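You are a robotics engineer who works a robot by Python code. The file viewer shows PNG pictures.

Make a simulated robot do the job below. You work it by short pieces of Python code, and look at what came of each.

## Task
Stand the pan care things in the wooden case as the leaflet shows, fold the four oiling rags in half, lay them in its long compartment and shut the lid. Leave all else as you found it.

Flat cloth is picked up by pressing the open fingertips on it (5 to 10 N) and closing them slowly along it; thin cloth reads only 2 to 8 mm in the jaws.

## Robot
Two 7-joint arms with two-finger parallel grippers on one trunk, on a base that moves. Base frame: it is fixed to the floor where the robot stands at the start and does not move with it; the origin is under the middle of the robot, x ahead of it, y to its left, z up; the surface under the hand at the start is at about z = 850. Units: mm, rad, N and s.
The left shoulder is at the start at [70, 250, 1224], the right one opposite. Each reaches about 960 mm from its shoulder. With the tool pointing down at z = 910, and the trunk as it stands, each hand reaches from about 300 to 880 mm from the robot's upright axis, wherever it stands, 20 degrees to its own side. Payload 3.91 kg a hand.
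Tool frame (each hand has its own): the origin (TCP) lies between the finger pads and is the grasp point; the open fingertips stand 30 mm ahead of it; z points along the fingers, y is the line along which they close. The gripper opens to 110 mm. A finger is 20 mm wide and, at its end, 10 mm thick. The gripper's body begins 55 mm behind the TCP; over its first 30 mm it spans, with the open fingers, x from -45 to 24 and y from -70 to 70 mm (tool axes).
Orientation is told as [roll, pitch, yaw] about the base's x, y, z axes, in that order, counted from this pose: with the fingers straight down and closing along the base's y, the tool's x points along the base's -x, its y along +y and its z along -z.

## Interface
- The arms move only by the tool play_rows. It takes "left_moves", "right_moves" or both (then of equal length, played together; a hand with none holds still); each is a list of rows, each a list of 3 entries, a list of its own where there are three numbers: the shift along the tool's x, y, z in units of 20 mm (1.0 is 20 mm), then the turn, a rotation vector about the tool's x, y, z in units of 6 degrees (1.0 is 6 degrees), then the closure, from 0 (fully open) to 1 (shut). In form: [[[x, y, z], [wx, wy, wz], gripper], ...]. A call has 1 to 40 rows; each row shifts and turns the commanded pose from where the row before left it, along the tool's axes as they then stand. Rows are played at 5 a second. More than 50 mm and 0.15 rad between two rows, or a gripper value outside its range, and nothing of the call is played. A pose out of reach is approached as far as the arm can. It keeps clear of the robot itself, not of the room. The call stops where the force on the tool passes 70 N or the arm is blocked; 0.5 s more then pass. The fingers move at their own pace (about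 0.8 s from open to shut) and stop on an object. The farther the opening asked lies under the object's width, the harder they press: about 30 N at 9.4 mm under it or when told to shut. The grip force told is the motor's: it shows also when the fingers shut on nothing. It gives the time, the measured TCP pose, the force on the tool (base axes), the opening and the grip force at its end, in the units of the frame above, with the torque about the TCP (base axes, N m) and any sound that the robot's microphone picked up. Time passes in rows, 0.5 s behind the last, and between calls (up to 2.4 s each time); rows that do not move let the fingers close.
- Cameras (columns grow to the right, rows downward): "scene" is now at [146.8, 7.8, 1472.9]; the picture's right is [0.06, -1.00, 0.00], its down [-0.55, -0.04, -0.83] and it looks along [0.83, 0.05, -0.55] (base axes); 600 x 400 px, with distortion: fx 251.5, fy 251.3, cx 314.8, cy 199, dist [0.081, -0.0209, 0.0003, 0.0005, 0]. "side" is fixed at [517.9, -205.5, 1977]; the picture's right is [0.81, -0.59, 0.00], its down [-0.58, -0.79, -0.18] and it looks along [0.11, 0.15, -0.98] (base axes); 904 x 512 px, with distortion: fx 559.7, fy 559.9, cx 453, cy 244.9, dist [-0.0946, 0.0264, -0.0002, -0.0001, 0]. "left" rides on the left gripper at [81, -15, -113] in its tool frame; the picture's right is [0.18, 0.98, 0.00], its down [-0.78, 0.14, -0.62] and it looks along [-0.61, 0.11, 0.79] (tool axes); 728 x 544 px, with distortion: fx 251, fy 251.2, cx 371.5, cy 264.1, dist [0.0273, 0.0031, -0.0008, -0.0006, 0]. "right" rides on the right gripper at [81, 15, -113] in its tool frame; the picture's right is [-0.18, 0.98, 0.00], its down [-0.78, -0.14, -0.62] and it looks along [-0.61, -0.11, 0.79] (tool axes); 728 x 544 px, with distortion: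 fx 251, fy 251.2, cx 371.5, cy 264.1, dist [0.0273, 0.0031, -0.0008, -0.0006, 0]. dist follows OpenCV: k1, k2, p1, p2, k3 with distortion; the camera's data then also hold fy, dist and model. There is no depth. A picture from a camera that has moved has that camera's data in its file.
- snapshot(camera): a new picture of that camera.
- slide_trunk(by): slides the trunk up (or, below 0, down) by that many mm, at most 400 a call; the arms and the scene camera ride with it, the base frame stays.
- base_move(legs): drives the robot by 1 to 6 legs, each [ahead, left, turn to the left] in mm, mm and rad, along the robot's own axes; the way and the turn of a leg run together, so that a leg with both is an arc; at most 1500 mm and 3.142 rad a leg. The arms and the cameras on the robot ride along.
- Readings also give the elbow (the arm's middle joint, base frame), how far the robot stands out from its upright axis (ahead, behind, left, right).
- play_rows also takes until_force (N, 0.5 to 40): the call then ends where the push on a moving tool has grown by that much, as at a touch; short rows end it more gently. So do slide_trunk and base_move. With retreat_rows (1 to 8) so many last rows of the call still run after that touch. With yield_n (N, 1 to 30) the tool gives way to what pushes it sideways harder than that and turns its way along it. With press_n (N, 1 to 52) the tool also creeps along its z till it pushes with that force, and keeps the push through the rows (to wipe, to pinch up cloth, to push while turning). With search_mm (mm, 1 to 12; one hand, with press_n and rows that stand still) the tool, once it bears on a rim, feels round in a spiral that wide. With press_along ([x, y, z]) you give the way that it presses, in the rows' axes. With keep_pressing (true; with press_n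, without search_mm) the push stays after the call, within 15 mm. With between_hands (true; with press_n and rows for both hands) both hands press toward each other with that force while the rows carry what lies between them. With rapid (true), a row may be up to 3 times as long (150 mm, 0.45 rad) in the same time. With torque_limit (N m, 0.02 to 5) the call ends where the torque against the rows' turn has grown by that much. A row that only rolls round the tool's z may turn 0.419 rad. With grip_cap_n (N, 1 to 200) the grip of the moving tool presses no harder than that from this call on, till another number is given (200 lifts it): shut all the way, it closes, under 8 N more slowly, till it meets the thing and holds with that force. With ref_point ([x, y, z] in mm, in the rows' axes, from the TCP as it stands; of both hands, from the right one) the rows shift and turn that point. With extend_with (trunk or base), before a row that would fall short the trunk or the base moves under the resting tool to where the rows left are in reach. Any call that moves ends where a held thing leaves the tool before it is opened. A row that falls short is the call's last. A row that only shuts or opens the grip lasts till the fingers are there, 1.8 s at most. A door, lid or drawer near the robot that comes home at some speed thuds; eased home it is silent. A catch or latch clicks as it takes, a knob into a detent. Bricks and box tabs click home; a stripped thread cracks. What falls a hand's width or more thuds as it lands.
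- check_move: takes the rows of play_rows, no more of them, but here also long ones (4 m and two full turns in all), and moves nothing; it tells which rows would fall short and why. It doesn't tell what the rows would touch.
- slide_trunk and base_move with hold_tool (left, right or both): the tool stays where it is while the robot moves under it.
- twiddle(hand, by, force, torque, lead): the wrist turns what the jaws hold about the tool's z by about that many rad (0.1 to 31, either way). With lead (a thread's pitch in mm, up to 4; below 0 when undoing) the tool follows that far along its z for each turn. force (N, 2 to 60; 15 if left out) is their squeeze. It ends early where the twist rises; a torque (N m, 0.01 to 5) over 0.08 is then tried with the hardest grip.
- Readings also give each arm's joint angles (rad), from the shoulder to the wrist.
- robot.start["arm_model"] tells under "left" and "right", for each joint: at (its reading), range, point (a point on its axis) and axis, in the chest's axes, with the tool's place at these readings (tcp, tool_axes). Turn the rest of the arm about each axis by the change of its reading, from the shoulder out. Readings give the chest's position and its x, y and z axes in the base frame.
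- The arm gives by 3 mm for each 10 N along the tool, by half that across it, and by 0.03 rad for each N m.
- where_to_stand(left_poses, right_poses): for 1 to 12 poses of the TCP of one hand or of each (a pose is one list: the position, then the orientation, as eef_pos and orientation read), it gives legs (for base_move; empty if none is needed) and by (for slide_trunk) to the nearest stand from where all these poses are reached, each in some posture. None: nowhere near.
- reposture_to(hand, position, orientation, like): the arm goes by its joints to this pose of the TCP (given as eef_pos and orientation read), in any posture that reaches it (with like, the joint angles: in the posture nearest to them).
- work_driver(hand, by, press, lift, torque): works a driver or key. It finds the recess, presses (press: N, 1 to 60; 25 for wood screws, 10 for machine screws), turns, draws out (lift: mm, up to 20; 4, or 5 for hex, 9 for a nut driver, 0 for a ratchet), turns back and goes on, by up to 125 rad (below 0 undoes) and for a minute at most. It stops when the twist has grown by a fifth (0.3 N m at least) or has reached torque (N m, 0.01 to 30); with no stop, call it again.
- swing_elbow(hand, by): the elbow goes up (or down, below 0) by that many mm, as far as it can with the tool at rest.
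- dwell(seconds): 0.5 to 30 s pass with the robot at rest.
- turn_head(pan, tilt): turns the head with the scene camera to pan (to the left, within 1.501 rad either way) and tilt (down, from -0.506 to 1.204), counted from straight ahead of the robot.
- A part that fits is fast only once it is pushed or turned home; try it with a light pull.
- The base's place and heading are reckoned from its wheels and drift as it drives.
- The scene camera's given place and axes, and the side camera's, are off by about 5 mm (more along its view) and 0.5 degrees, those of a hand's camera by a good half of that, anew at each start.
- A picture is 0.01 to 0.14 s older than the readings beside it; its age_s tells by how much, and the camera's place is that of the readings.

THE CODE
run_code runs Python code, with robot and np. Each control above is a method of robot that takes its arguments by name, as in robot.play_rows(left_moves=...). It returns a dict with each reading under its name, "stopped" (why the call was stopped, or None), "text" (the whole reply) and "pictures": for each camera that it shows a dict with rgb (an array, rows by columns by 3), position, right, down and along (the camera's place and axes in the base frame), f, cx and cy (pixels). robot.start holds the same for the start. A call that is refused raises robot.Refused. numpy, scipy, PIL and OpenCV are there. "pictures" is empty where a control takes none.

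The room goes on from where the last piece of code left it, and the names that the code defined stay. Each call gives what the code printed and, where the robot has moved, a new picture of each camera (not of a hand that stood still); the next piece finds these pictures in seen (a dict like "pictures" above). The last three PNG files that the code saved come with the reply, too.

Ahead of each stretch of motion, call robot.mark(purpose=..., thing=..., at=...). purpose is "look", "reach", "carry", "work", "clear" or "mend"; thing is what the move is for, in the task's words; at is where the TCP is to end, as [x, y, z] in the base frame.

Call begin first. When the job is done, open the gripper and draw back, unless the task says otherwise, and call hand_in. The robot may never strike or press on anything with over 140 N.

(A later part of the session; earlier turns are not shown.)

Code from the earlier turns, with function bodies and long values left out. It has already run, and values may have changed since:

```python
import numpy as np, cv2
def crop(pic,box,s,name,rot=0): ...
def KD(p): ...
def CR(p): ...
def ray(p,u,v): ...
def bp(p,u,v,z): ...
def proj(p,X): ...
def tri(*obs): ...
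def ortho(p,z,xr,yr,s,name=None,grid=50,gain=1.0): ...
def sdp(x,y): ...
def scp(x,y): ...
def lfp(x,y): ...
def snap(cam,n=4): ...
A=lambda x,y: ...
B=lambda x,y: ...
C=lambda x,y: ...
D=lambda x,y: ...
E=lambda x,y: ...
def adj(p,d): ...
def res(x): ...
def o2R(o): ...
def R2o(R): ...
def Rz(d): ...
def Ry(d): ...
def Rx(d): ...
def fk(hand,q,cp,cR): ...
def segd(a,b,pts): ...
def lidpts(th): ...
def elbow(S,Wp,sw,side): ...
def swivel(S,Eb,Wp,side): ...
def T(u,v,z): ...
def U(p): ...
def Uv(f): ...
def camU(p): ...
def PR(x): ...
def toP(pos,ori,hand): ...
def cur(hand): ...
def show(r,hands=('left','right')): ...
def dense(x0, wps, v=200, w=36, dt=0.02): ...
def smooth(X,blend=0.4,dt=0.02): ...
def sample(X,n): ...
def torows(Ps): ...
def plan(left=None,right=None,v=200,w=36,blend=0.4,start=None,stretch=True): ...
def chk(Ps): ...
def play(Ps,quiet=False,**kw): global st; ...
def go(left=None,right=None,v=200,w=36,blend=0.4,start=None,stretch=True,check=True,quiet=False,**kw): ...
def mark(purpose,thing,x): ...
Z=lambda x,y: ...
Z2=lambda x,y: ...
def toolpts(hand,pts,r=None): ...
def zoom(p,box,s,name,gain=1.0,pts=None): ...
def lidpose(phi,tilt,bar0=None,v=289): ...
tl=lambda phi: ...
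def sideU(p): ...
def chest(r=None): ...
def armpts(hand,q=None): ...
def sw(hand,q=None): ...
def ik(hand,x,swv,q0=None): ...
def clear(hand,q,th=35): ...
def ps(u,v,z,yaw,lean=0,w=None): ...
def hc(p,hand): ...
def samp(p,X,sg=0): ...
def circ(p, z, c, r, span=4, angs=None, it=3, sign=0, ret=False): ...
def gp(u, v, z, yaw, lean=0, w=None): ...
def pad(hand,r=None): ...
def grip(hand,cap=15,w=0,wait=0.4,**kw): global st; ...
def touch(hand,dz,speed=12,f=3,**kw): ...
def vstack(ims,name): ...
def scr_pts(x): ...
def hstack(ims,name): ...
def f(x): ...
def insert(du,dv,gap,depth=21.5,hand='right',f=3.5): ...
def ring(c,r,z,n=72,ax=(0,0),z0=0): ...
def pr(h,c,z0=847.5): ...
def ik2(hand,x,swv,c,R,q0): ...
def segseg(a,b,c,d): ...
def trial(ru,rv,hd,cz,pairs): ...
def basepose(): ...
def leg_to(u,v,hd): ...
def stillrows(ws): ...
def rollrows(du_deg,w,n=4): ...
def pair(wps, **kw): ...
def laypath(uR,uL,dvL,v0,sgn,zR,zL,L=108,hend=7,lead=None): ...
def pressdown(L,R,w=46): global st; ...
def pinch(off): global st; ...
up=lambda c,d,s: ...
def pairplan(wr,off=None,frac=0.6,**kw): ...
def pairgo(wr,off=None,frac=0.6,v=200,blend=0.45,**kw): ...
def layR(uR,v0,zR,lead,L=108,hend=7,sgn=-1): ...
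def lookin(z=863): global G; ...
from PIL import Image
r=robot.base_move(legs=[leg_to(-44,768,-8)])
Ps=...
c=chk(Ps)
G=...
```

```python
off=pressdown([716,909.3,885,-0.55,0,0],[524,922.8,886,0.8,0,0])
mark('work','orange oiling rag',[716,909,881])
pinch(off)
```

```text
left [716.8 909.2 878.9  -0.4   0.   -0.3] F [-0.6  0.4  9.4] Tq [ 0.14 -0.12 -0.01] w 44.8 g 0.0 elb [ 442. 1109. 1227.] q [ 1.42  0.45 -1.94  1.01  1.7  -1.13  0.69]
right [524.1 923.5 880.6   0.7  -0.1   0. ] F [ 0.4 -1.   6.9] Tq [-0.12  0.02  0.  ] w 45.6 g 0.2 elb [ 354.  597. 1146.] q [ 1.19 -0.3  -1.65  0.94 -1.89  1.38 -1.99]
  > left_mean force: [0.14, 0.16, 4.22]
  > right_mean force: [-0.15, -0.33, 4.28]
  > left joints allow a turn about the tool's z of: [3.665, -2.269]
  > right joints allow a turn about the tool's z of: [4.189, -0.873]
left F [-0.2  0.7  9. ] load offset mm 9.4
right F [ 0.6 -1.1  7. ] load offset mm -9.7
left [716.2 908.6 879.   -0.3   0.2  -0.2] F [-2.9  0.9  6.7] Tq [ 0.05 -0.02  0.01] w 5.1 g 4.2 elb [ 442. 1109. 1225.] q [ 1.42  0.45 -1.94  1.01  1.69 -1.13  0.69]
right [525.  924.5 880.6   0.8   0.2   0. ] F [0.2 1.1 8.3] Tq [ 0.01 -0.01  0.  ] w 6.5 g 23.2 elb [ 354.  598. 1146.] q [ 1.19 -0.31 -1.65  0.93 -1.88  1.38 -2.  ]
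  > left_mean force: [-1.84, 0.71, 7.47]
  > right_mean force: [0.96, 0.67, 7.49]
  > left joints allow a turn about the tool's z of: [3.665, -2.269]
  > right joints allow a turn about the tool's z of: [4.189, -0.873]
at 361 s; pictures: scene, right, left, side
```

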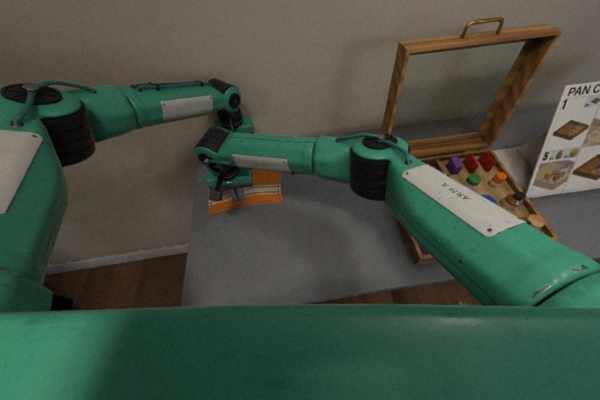

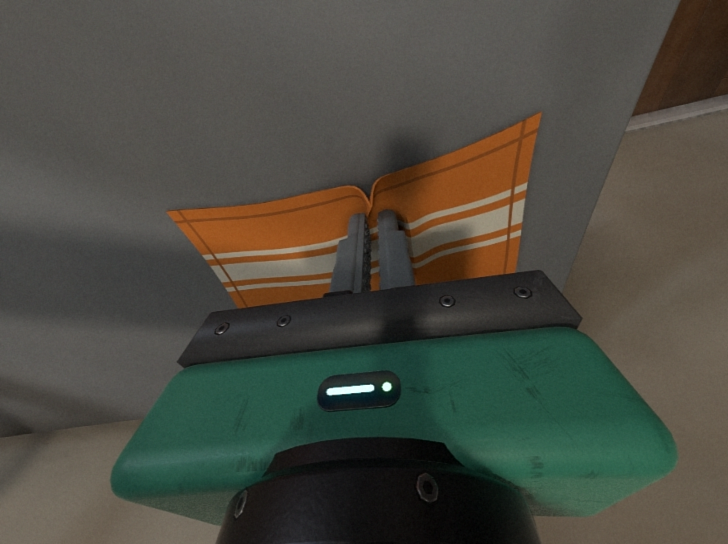

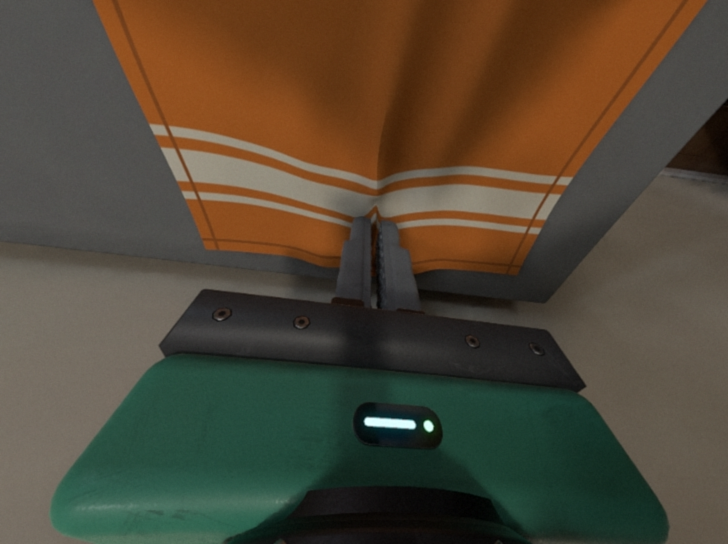

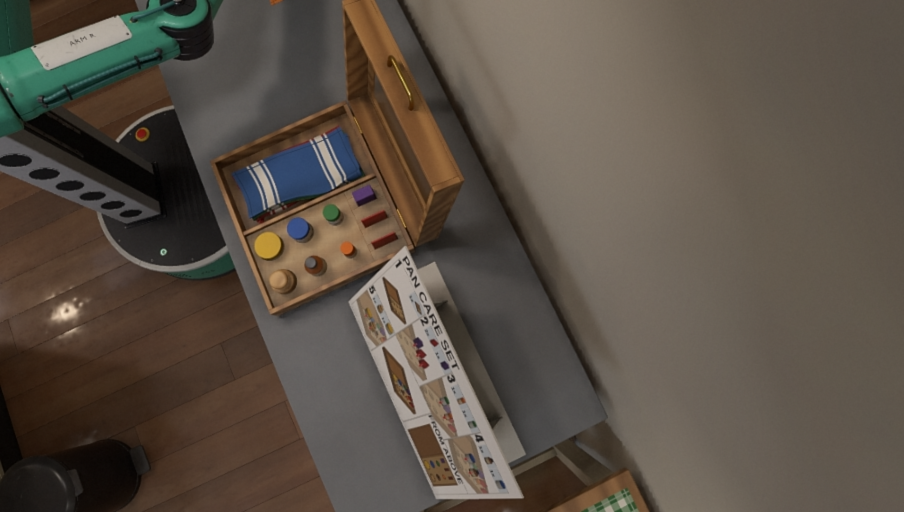

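```python
r=robot.snapshot(camera='left'); print(r['text'][:1200])
G={k:hc(snap(k,3),k) for k in ('left','right')}
a=ortho(G['left'],851,(620,780),(750,1070),4,None,gain=1.5,grid=10)
b=ortho(G['right'],851,(460,600),(750,1070),4,None,gain=1.5,grid=10)
vstack([a,b],'a.png')
```

```text
taken
at 361 s; pictures: a.png
```

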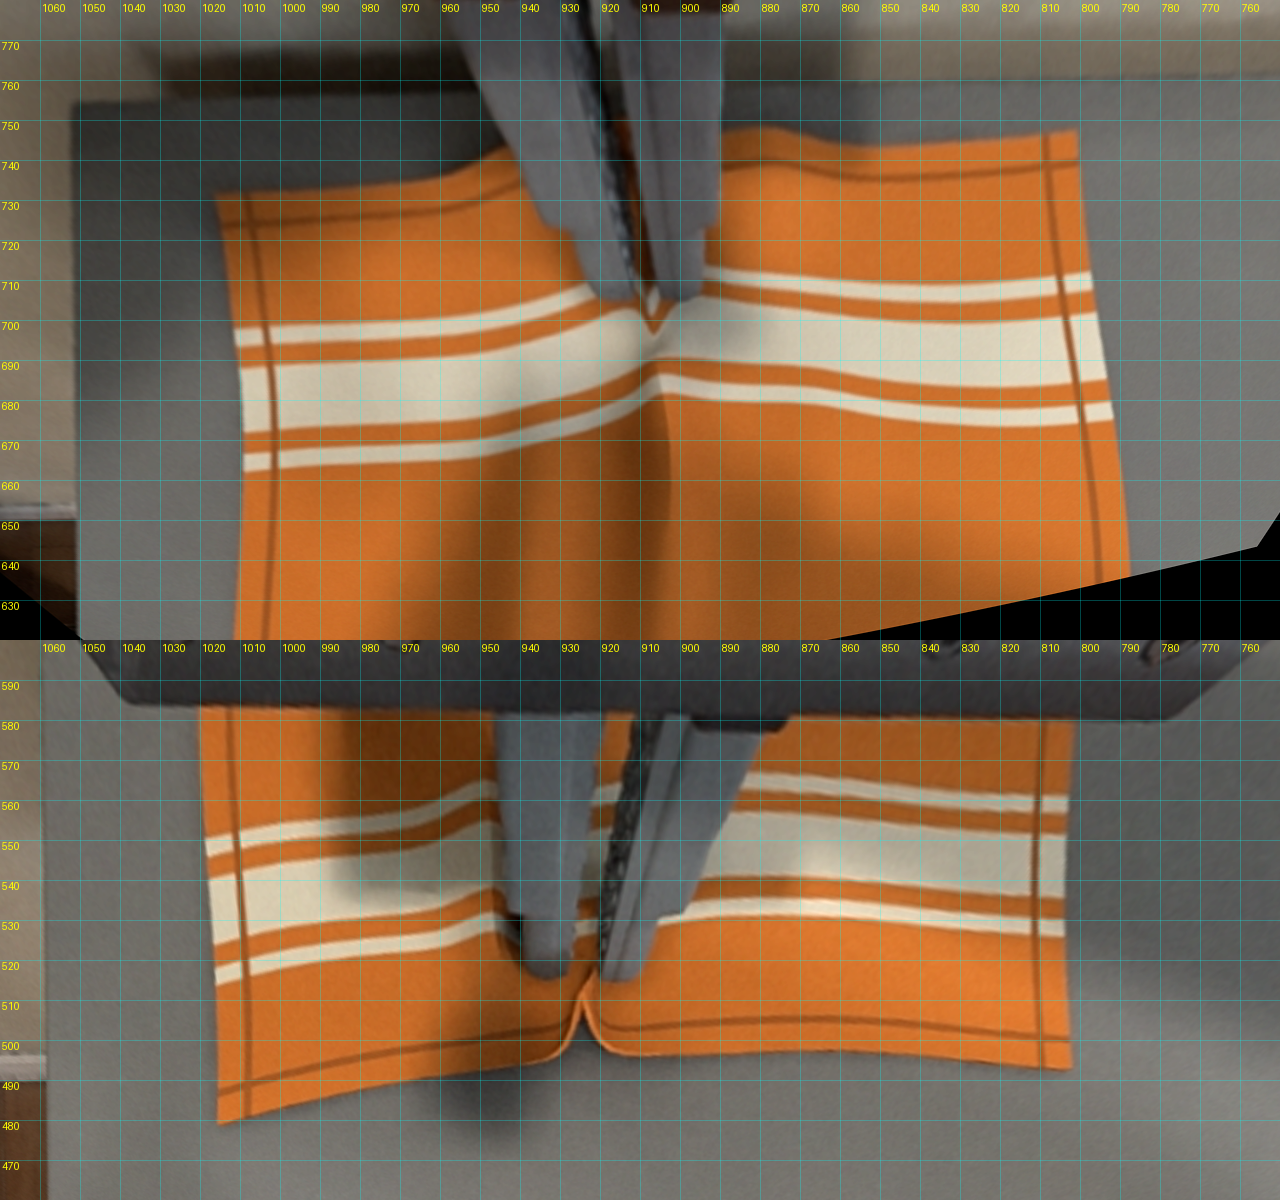

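```python
mark('carry','orange oiling rag',[505,440,915])
cr=cur('right')
pairgo([up(cr,[0,0,30],60),up(cr,[-10,0,125],110),up(cr,[-70,-15,165],130),([380,830,1062],140),([312,725,1066],140)],off=[189,-9,-2.7],frac=1.0)
```

```text
left [ 501.   715.8 1059.6   -0.6    0.3   -0.3] F [-1.  -0.2  0.3] Tq [ 0.02 -0.01  0.  ] w 2.3 g 29.9 elb [ 451. 1074. 1346.] q [ 1.74  0.36 -1.87  1.76  1.69 -1.3   1.49]
right [ 310.8  724.3 1063.     0.7    0.     0. ] F [ 0.5  0.1 -0.3] Tq [-0.02 -0.05  0.  ] w 2.5 g 11.2 elb [ 352.  358. 1207.] q [ 1.35  0.3  -1.49  2.21 -1.73  1.7  -1.39]
  > left joints allow a turn about the tool's z of: [4.363, -1.571]
  > right joints allow a turn about the tool's z of: [4.363, -1.571]
at 366 s; pictures: scene, right, left, side
```

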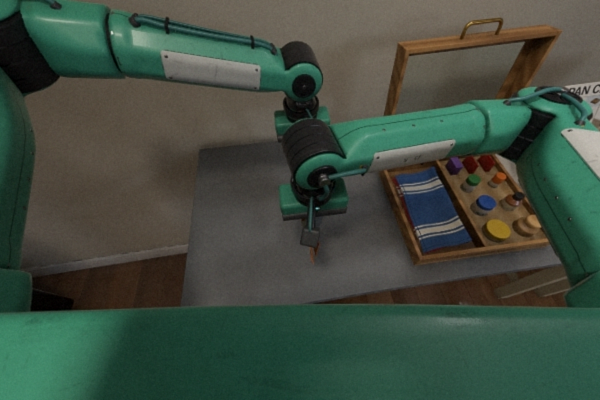

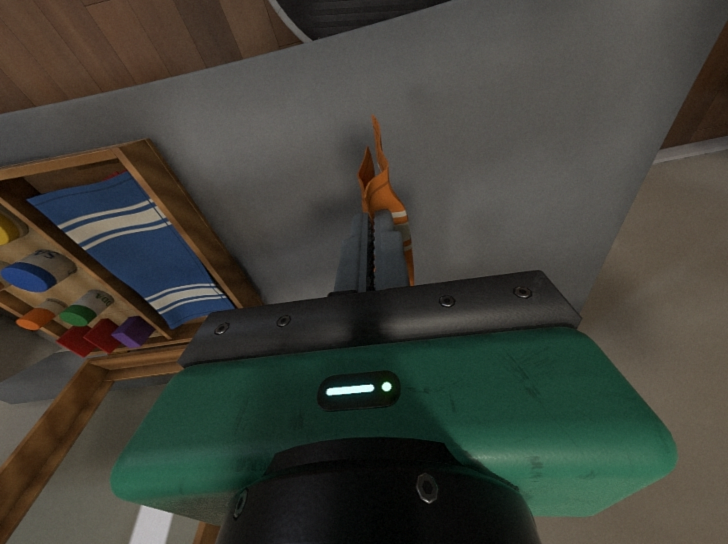

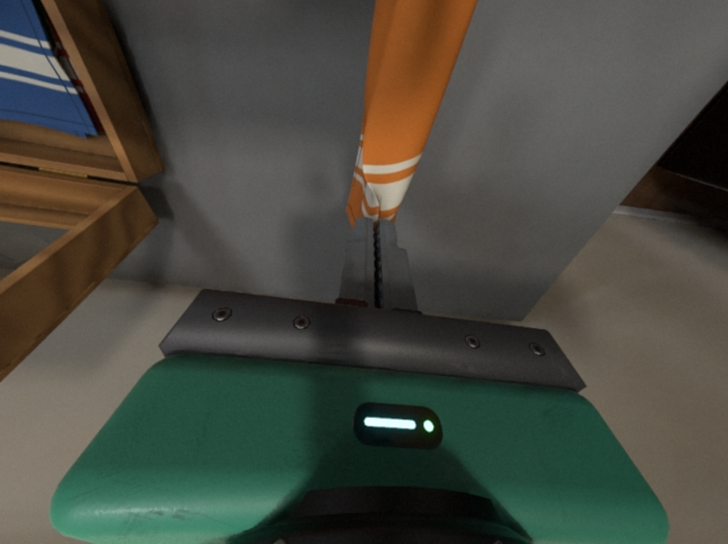

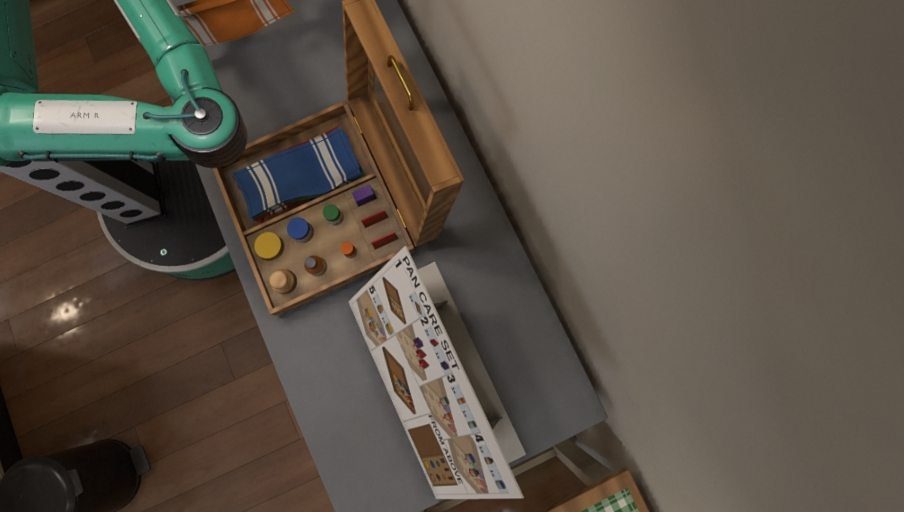

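```python
def crop(p,box,s,g=1.4):
    im=Image.fromarray(np.clip(p['rgb']*g,0,255).astype(np.uint8)).crop(box); return im.resize((im.width*s,im.height*s),Image.LANCZOS)
a=crop(snap('right',3),(300,90,460,300),4); b=crop(snap('left',3),(310,40,470,250),4); c=crop(snap('side',3),(160,0,320,70),6)
hstack([a,b],'a.png'); c.save('b.png')
```

```text
at 368 s; pictures: a.png, b.png
```

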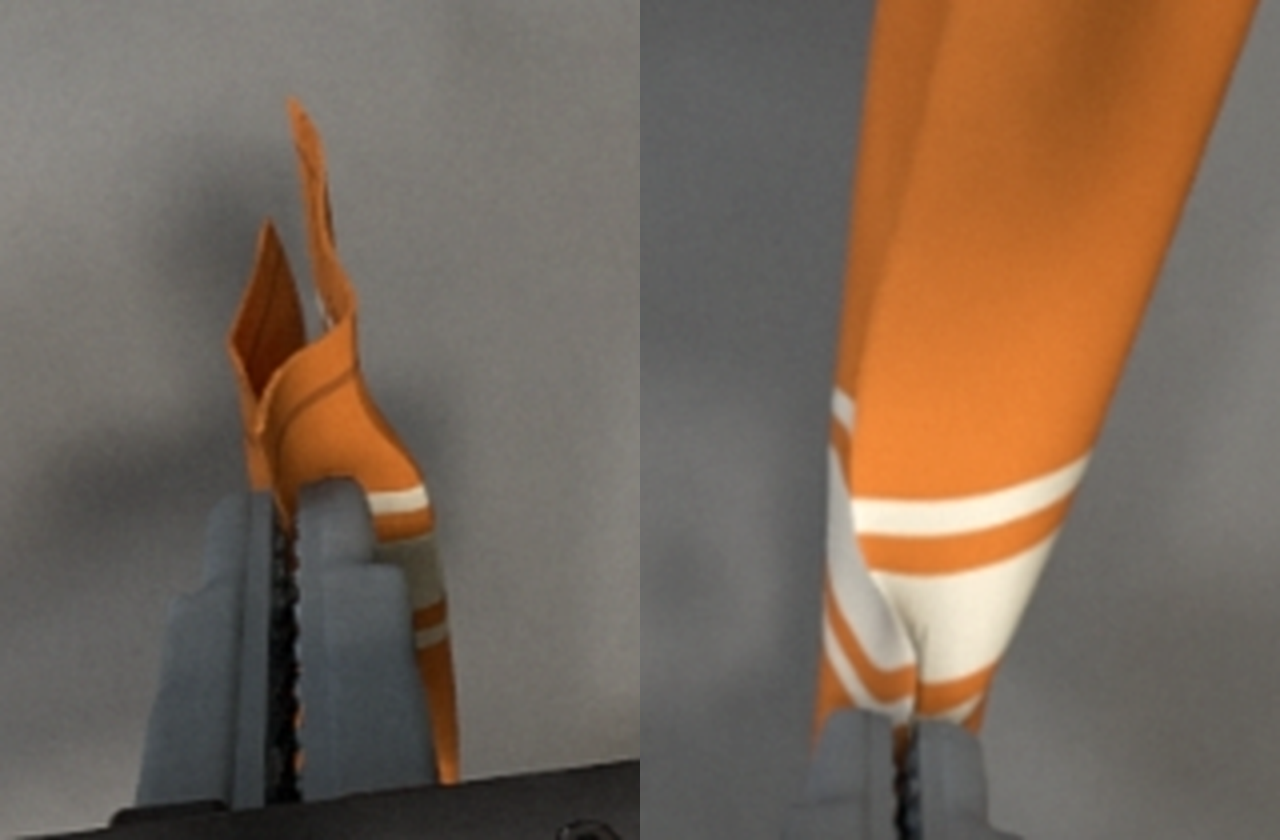

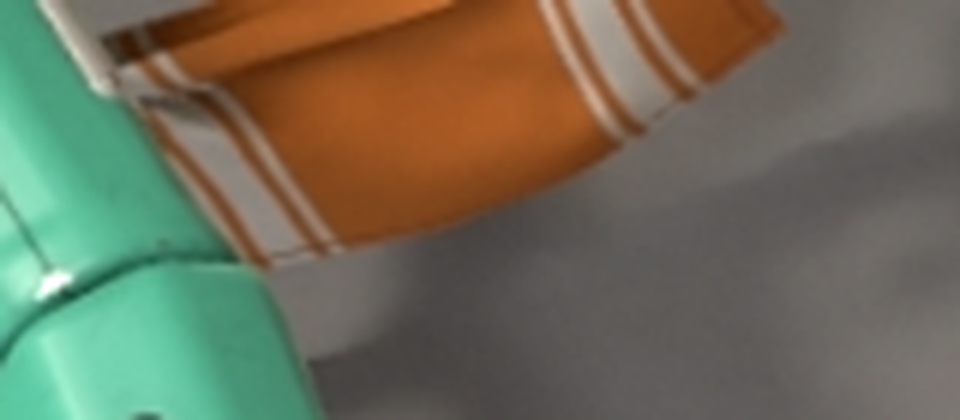

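```python
r=robot.base_move(legs=[leg_to(-44,580,-8)]); st=r; show(r)
print(basepose(),cur('left'),cur('right'))
G={k:hc(snap(k,3),k) for k in ('left','right')}
a=ortho(G['right'],894,(230,440),(270,520),3.5,None,gain=1.7,grid=10)
b=ortho(G['left'],894,(390,590),(270,520),3.5,None,gain=2.0,grid=10)
vstack([b,a],'a.png')
```

```text
left [ 502.9  532.9 1059.4   -0.3    0.3    0.1] F [-1.4 -0.5  0.4] Tq [ 0.06 -0.04  0.  ] w 2.3 g 29.4 elb [ 451.  889. 1347.] q [ 1.74  0.36 -1.87  1.75  1.69 -1.3   1.49]
right [ 312.2  540.3 1063.     0.5    0.     0.5] F [ 0.3  0.4 -0.2] Tq [-0.05 -0.11  0.01] w 2.5 g 11.4 elb [ 357.  175. 1207.] q [ 1.35  0.3  -1.49  2.21 -1.73  1.7  -1.39]
[-40.45 583.44  -7.73] [ 502.937  532.876 1059.4     -0.287    0.286    0.12     0.   ] [ 312.212  540.304 1063.       0.516    0.005    0.521    0.   ]
at 371 s; pictures: scene, right, left, side, a.png
```

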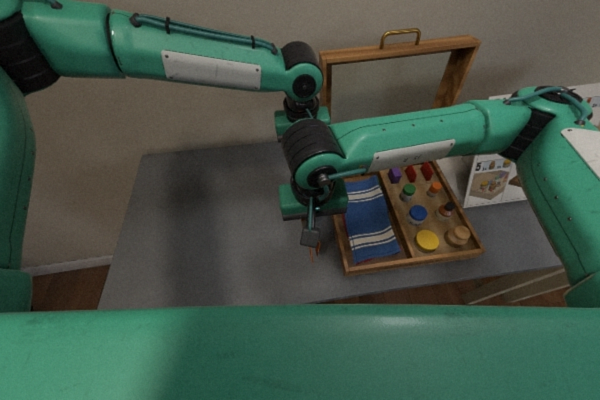

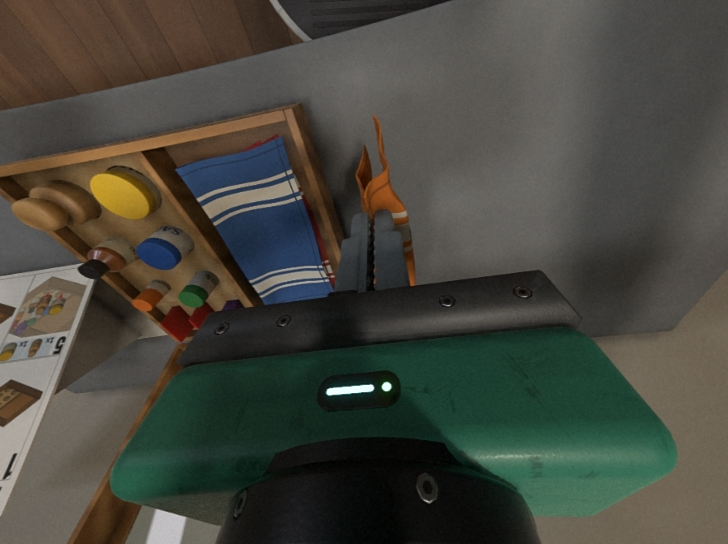

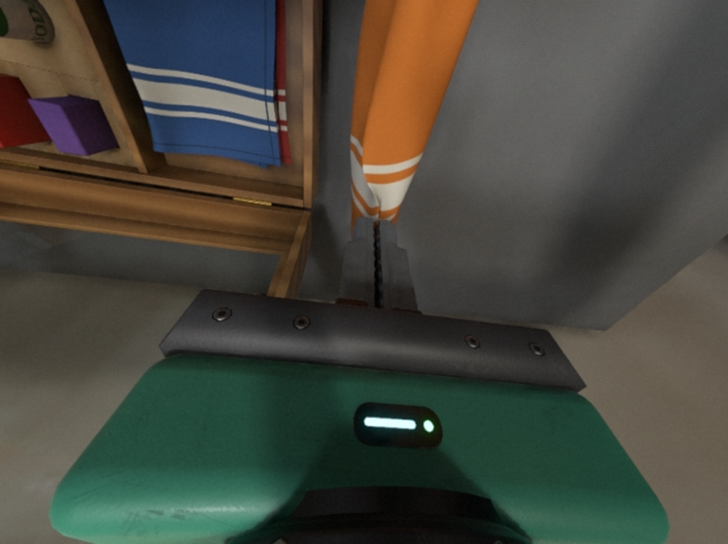

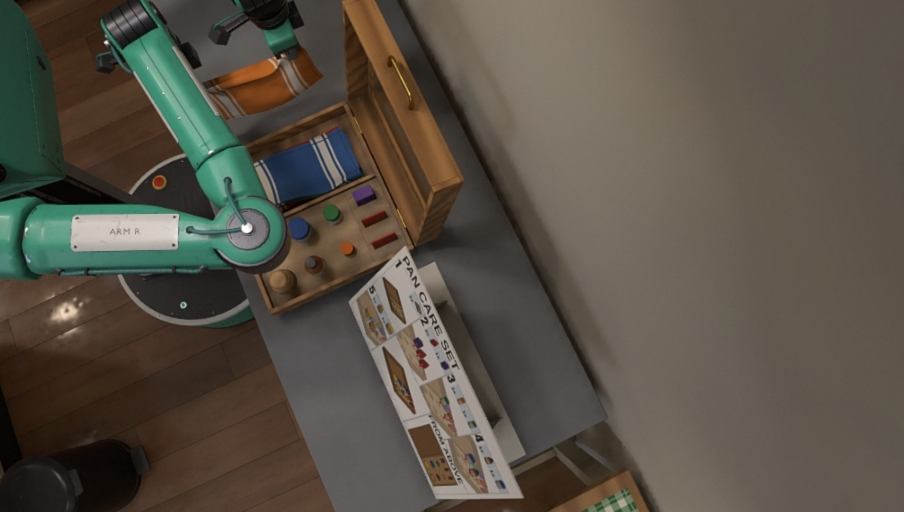

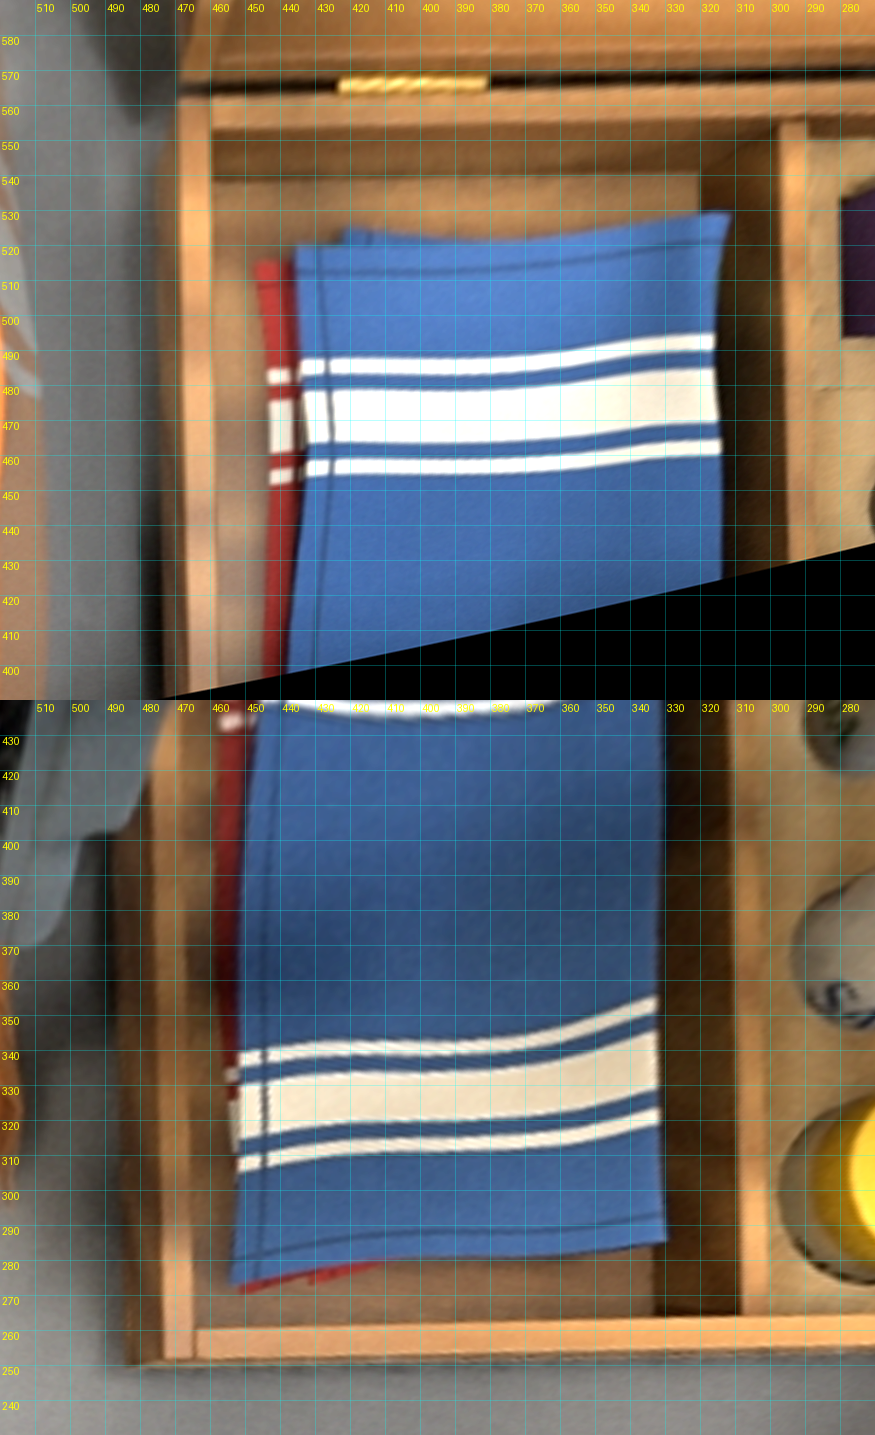

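```python
mark('carry','orange oiling rag',[504,338,915])
zR=904; uR=314
pts=[((458,160),100),((452,146),80),((447,124),70),((432,102),60),((350,21),70),((343,14),40)]
pairgo([([uR,v,zR+h,0.7,0,0],s) for (v,h),s in pts],off=[189,-8,-2.2],frac=0.3,blend=0.4)
lookin(872)
```

```text
left [502.8 335.1 916.   -0.1   0.2  -0.3] F [-1.2 -0.3  0.6] Tq [ 0.04 -0.03  0.  ] w 2.3 g 29.9 elb [ 432.  679. 1236.] q [ 1.45 -0.18 -1.93  1.11  1.62 -1.21  1.43]
right [314.  341.3 918.    0.7  -0.1   0. ] F [0.4 0.4 0.3] Tq [-0.03 -0.08  0.01] w 2.5 g 11.8 elb [ 193.   -4. 1172.] q [ 1.13  0.89 -1.66  2.27 -2.07  1.42 -1.85]
  > left joints allow a turn about the tool's z of: [4.363, -1.571]
  > right joints allow a turn about the tool's z of: [5.236, -1.222]
at 376 s; pictures: scene, right, left, side, a.png
```

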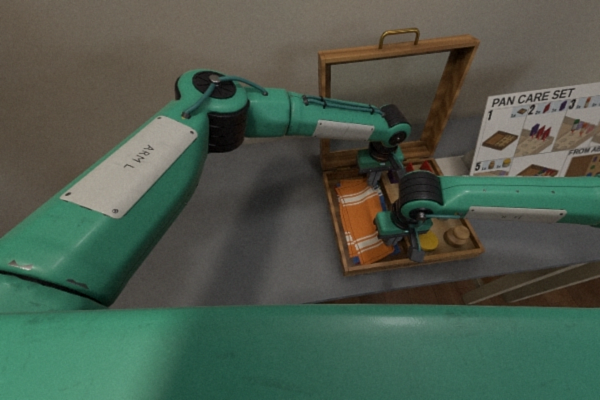

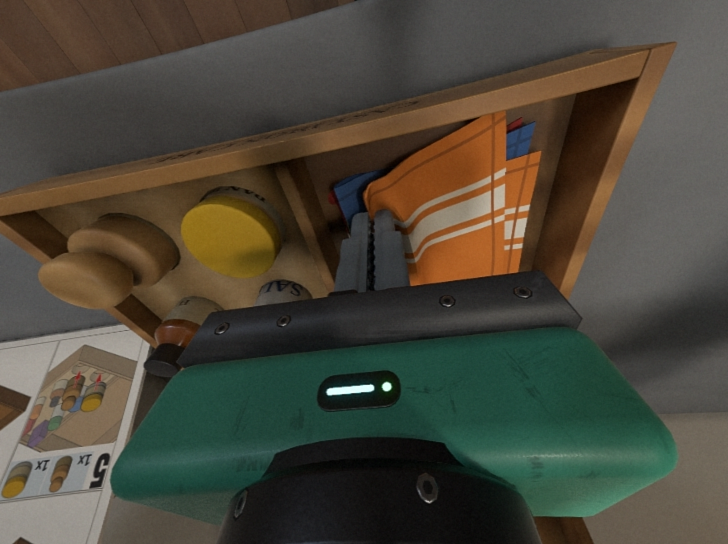

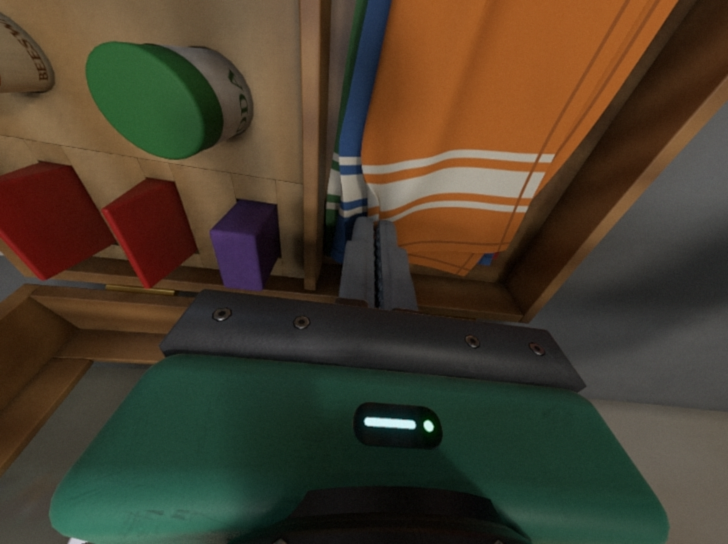

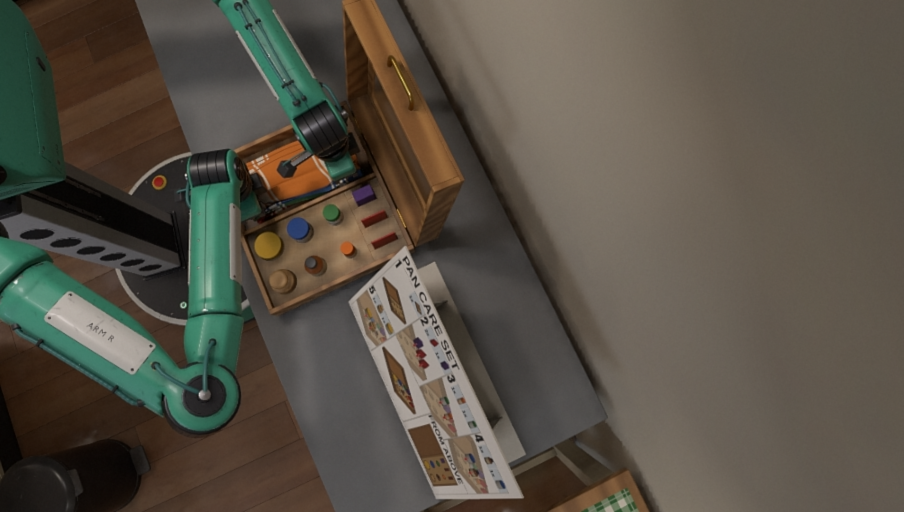

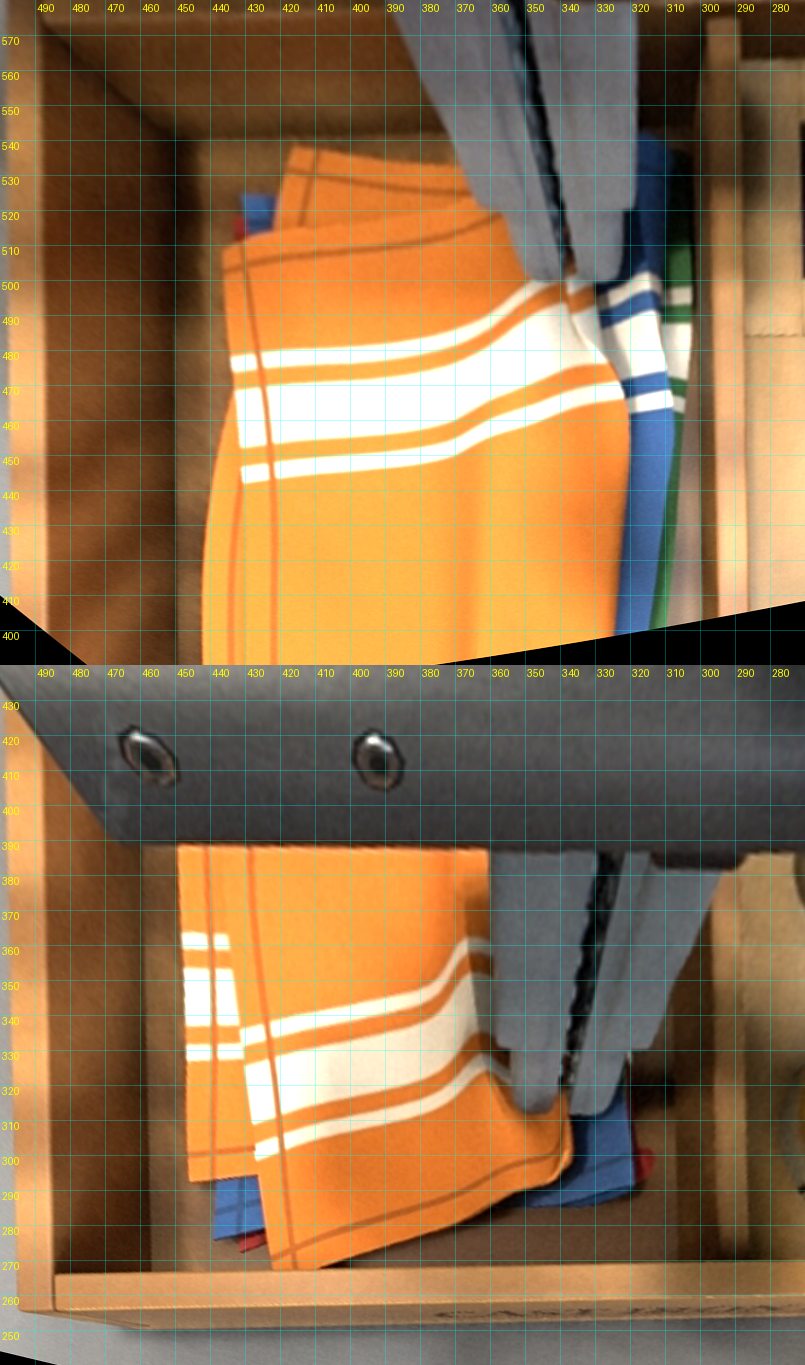

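```python
cl,cr=cur('left'),cur('right')
mark('clear','orange oiling rag',[503,331,950])
go(left=[[None]*6+[16]],right=[[None]*6+[16]],blend=0.1,check=False,quiet=True)
mark('reach','orange oiling rag',[490,412,935])
go(left=[up(cl,[0,-4,2],30),up(cl,[0,-4,30],70),([492,385,950,-0.5,0,0,8],110),([490,412,935,-0.5,0,0,0],80)],
   right=[up(cr,[0,-4,2],30),up(cr,[0,-4,30],70),([308,410,952,0.7,0,0,8],110),([306,441,937,0.7,0,0,0],80)],blend=0.35)
lookin(872)
```

```text
left [489.8 412.8 934.8  -0.9  -0.2  -0.3] F [-0.5 -0.4  0.6] Tq [ 0.05 -0.07  0.  ] w 0.0 g 23.5 elb [ 456.  759. 1266.] q [ 1.52  0.03 -1.95  1.44  1.57 -1.17  1.54]
right [305.3 441.2 936.9   0.6  -0.1   0. ] F [-0.3  0.1 -0.2] Tq [-0.02 -0.04  0.01] w 0.0 g 23.7 elb [ 269.   72. 1144.] q [ 1.12  0.61 -1.64  2.26 -2.07  1.54 -1.61]
  > left joints allow a turn about the tool's z of: [4.538, -1.396]
  > right joints allow a turn about the tool's z of: [4.887, -1.571]
at 389 s; pictures: scene, right, left, side, a.png
```

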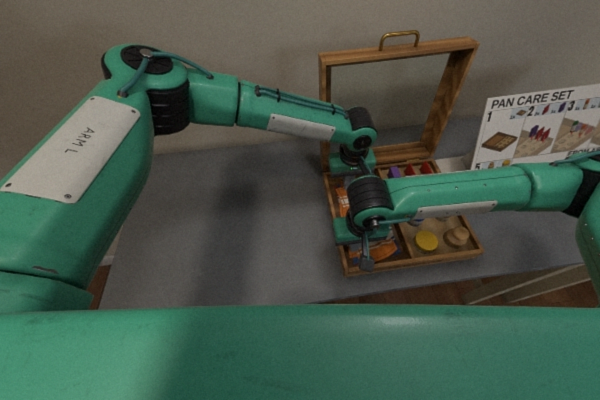

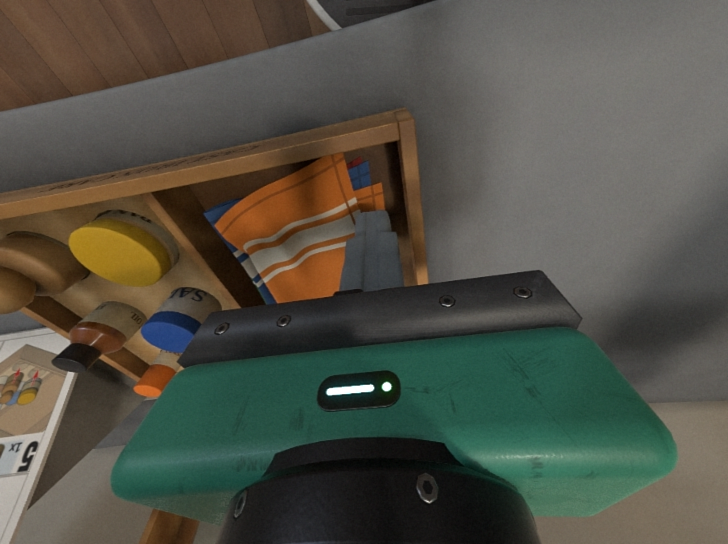

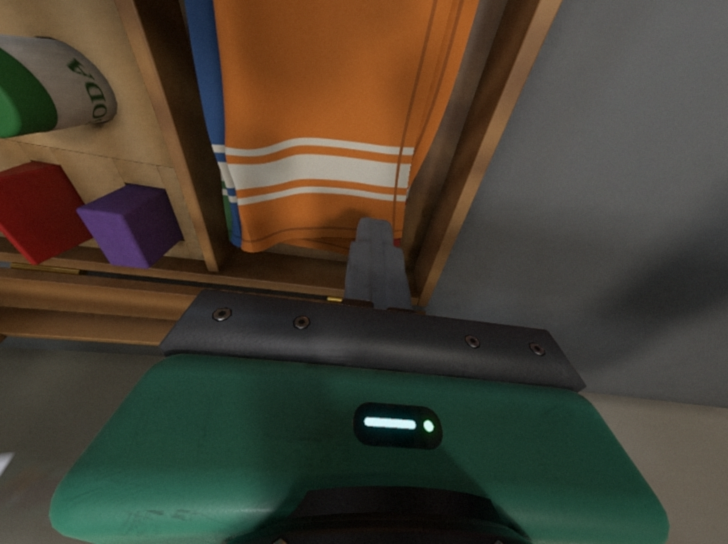

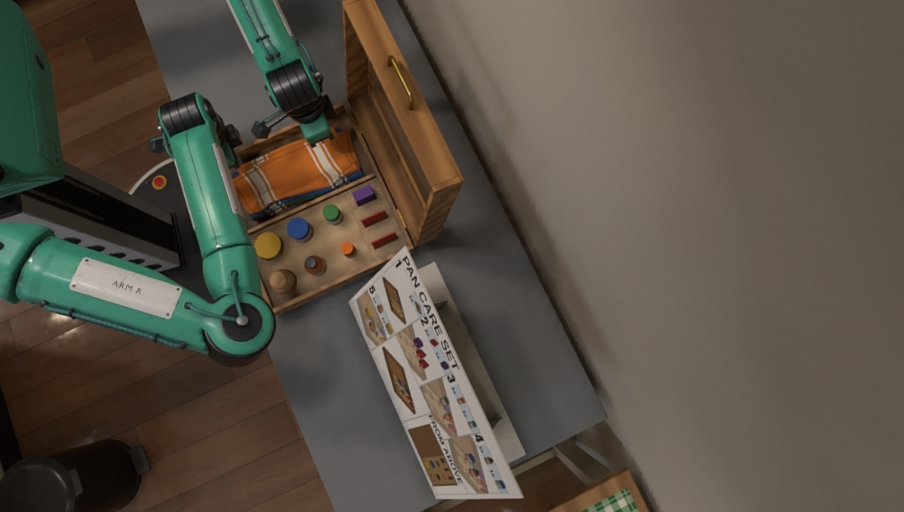

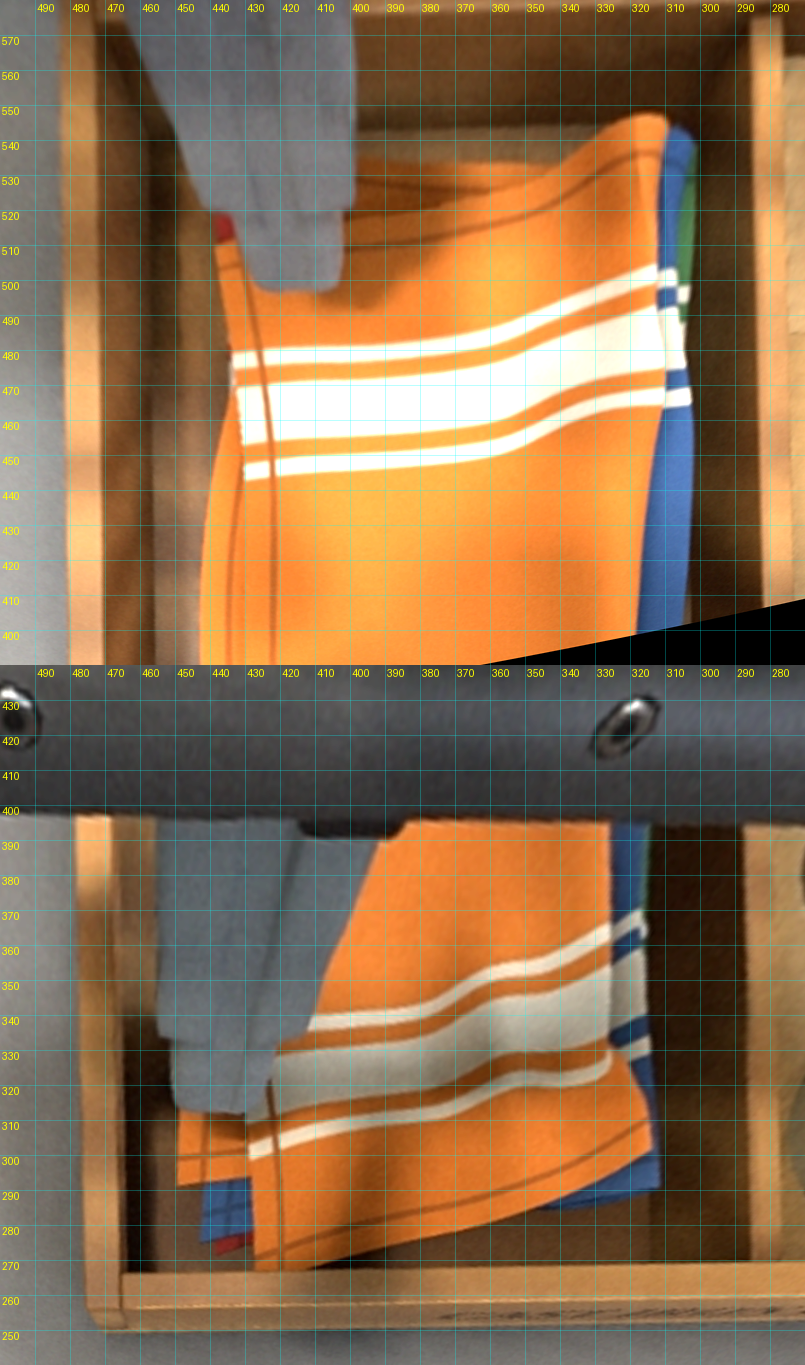

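```python
print(cur('left'),cur('right'))
mark('work','orange oiling rag',[512,393,902])
go(left=[[488,414,909,-0.5,0,0,0]],right=[[305,444.5,907,0.7,0,0,0]],v=70,blend=0.3)
b=st
r=robot.play_rows(right_moves=stillrows([0]*5),press_n=7.5,keep_pressing=True); st=r; show(r)
rows=stillrows([0]*5)+[[[-2.0/20,-1.5/20,0],[0,0,0],1.0]]*5
r=robot.play_rows(left_moves=rows,press_n=3.5); st=r; show(r)
lookin(872)
```

```text
[489.808 412.809 934.8    -0.918  -0.225  -0.283   0.   ] [305.324 441.245 936.9     0.573  -0.115   0.005   0.   ]
left [488.6 413.7 909.1  -0.2   0.3   0.2] F [-0.8 -0.2  0.7] Tq [ 0.03 -0.09  0.  ] w 0.0 g 23.0 elb [ 454.  755. 1249.] q [ 1.48  0.02 -1.97  1.4   1.55 -1.16  1.54]
right [305.8 444.5 907.    0.7  -0.1  -0.1] F [-0.4  0.3  0. ] Tq [-0.04 -0.05 -0.01] w 0.0 g 23.2 elb [ 264.   76. 1130.] q [ 1.08  0.6  -1.68  2.21 -2.13  1.5  -1.62]
  > left joints allow a turn about the tool's z of: [4.538, -1.396]
  > right joints allow a turn about the tool's z of: [5.061, -1.745]
left [488.6 413.7 909.3  -0.2   0.3   0.2] F [-0.6 -0.5  0.7] Tq [ 0.07 -0.08  0.  ] w 0.0 g 23.1 elb [ 454.  755. 1249.] q [ 1.48  0.02 -1.97  1.4   1.55 -1.16  1.54]
right [306.4 445.6 896.3   0.7  -0.1  -0.1] F [-0.2 -0.1  3.7] Tq [-0.08 -0.02 -0.01] w 0.0 g 23.8 elb [ 263.   78. 1125.] q [ 1.07  0.59 -1.69  2.19 -2.15  1.49 -1.63]
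  > left_mean force: [-0.64, -0.21, 0.78]
  > right_mean force: [-0.1, 0.11, 0.34]
  > right joints allow a turn about the tool's z of: [5.061, -1.745]
left [498.1 406.  899.5  -0.2   0.3   0.2] F [-1.2 -0.   1.4] Tq [ 0.04 -0.06  0.  ] w 0.0 g 22.7 elb [ 450.  745. 1239.] q [ 1.46 -0.   -1.96  1.33  1.55 -1.16  1.5 ]
right [306.5 445.5 895.8   0.6  -0.2  -0.1] F [-0.8 -0.2  7.5] Tq [-0.13 -0.03 -0.01] w 0.0 g 23.5 elb [ 264.   79. 1125.] q [ 1.07  0.59 -1.69  2.19 -2.15  1.49 -1.63]
  > left joints allow a turn about the tool's z of: [4.363, -1.396]
at 394 s; pictures: scene, right, left, side, a.png
```

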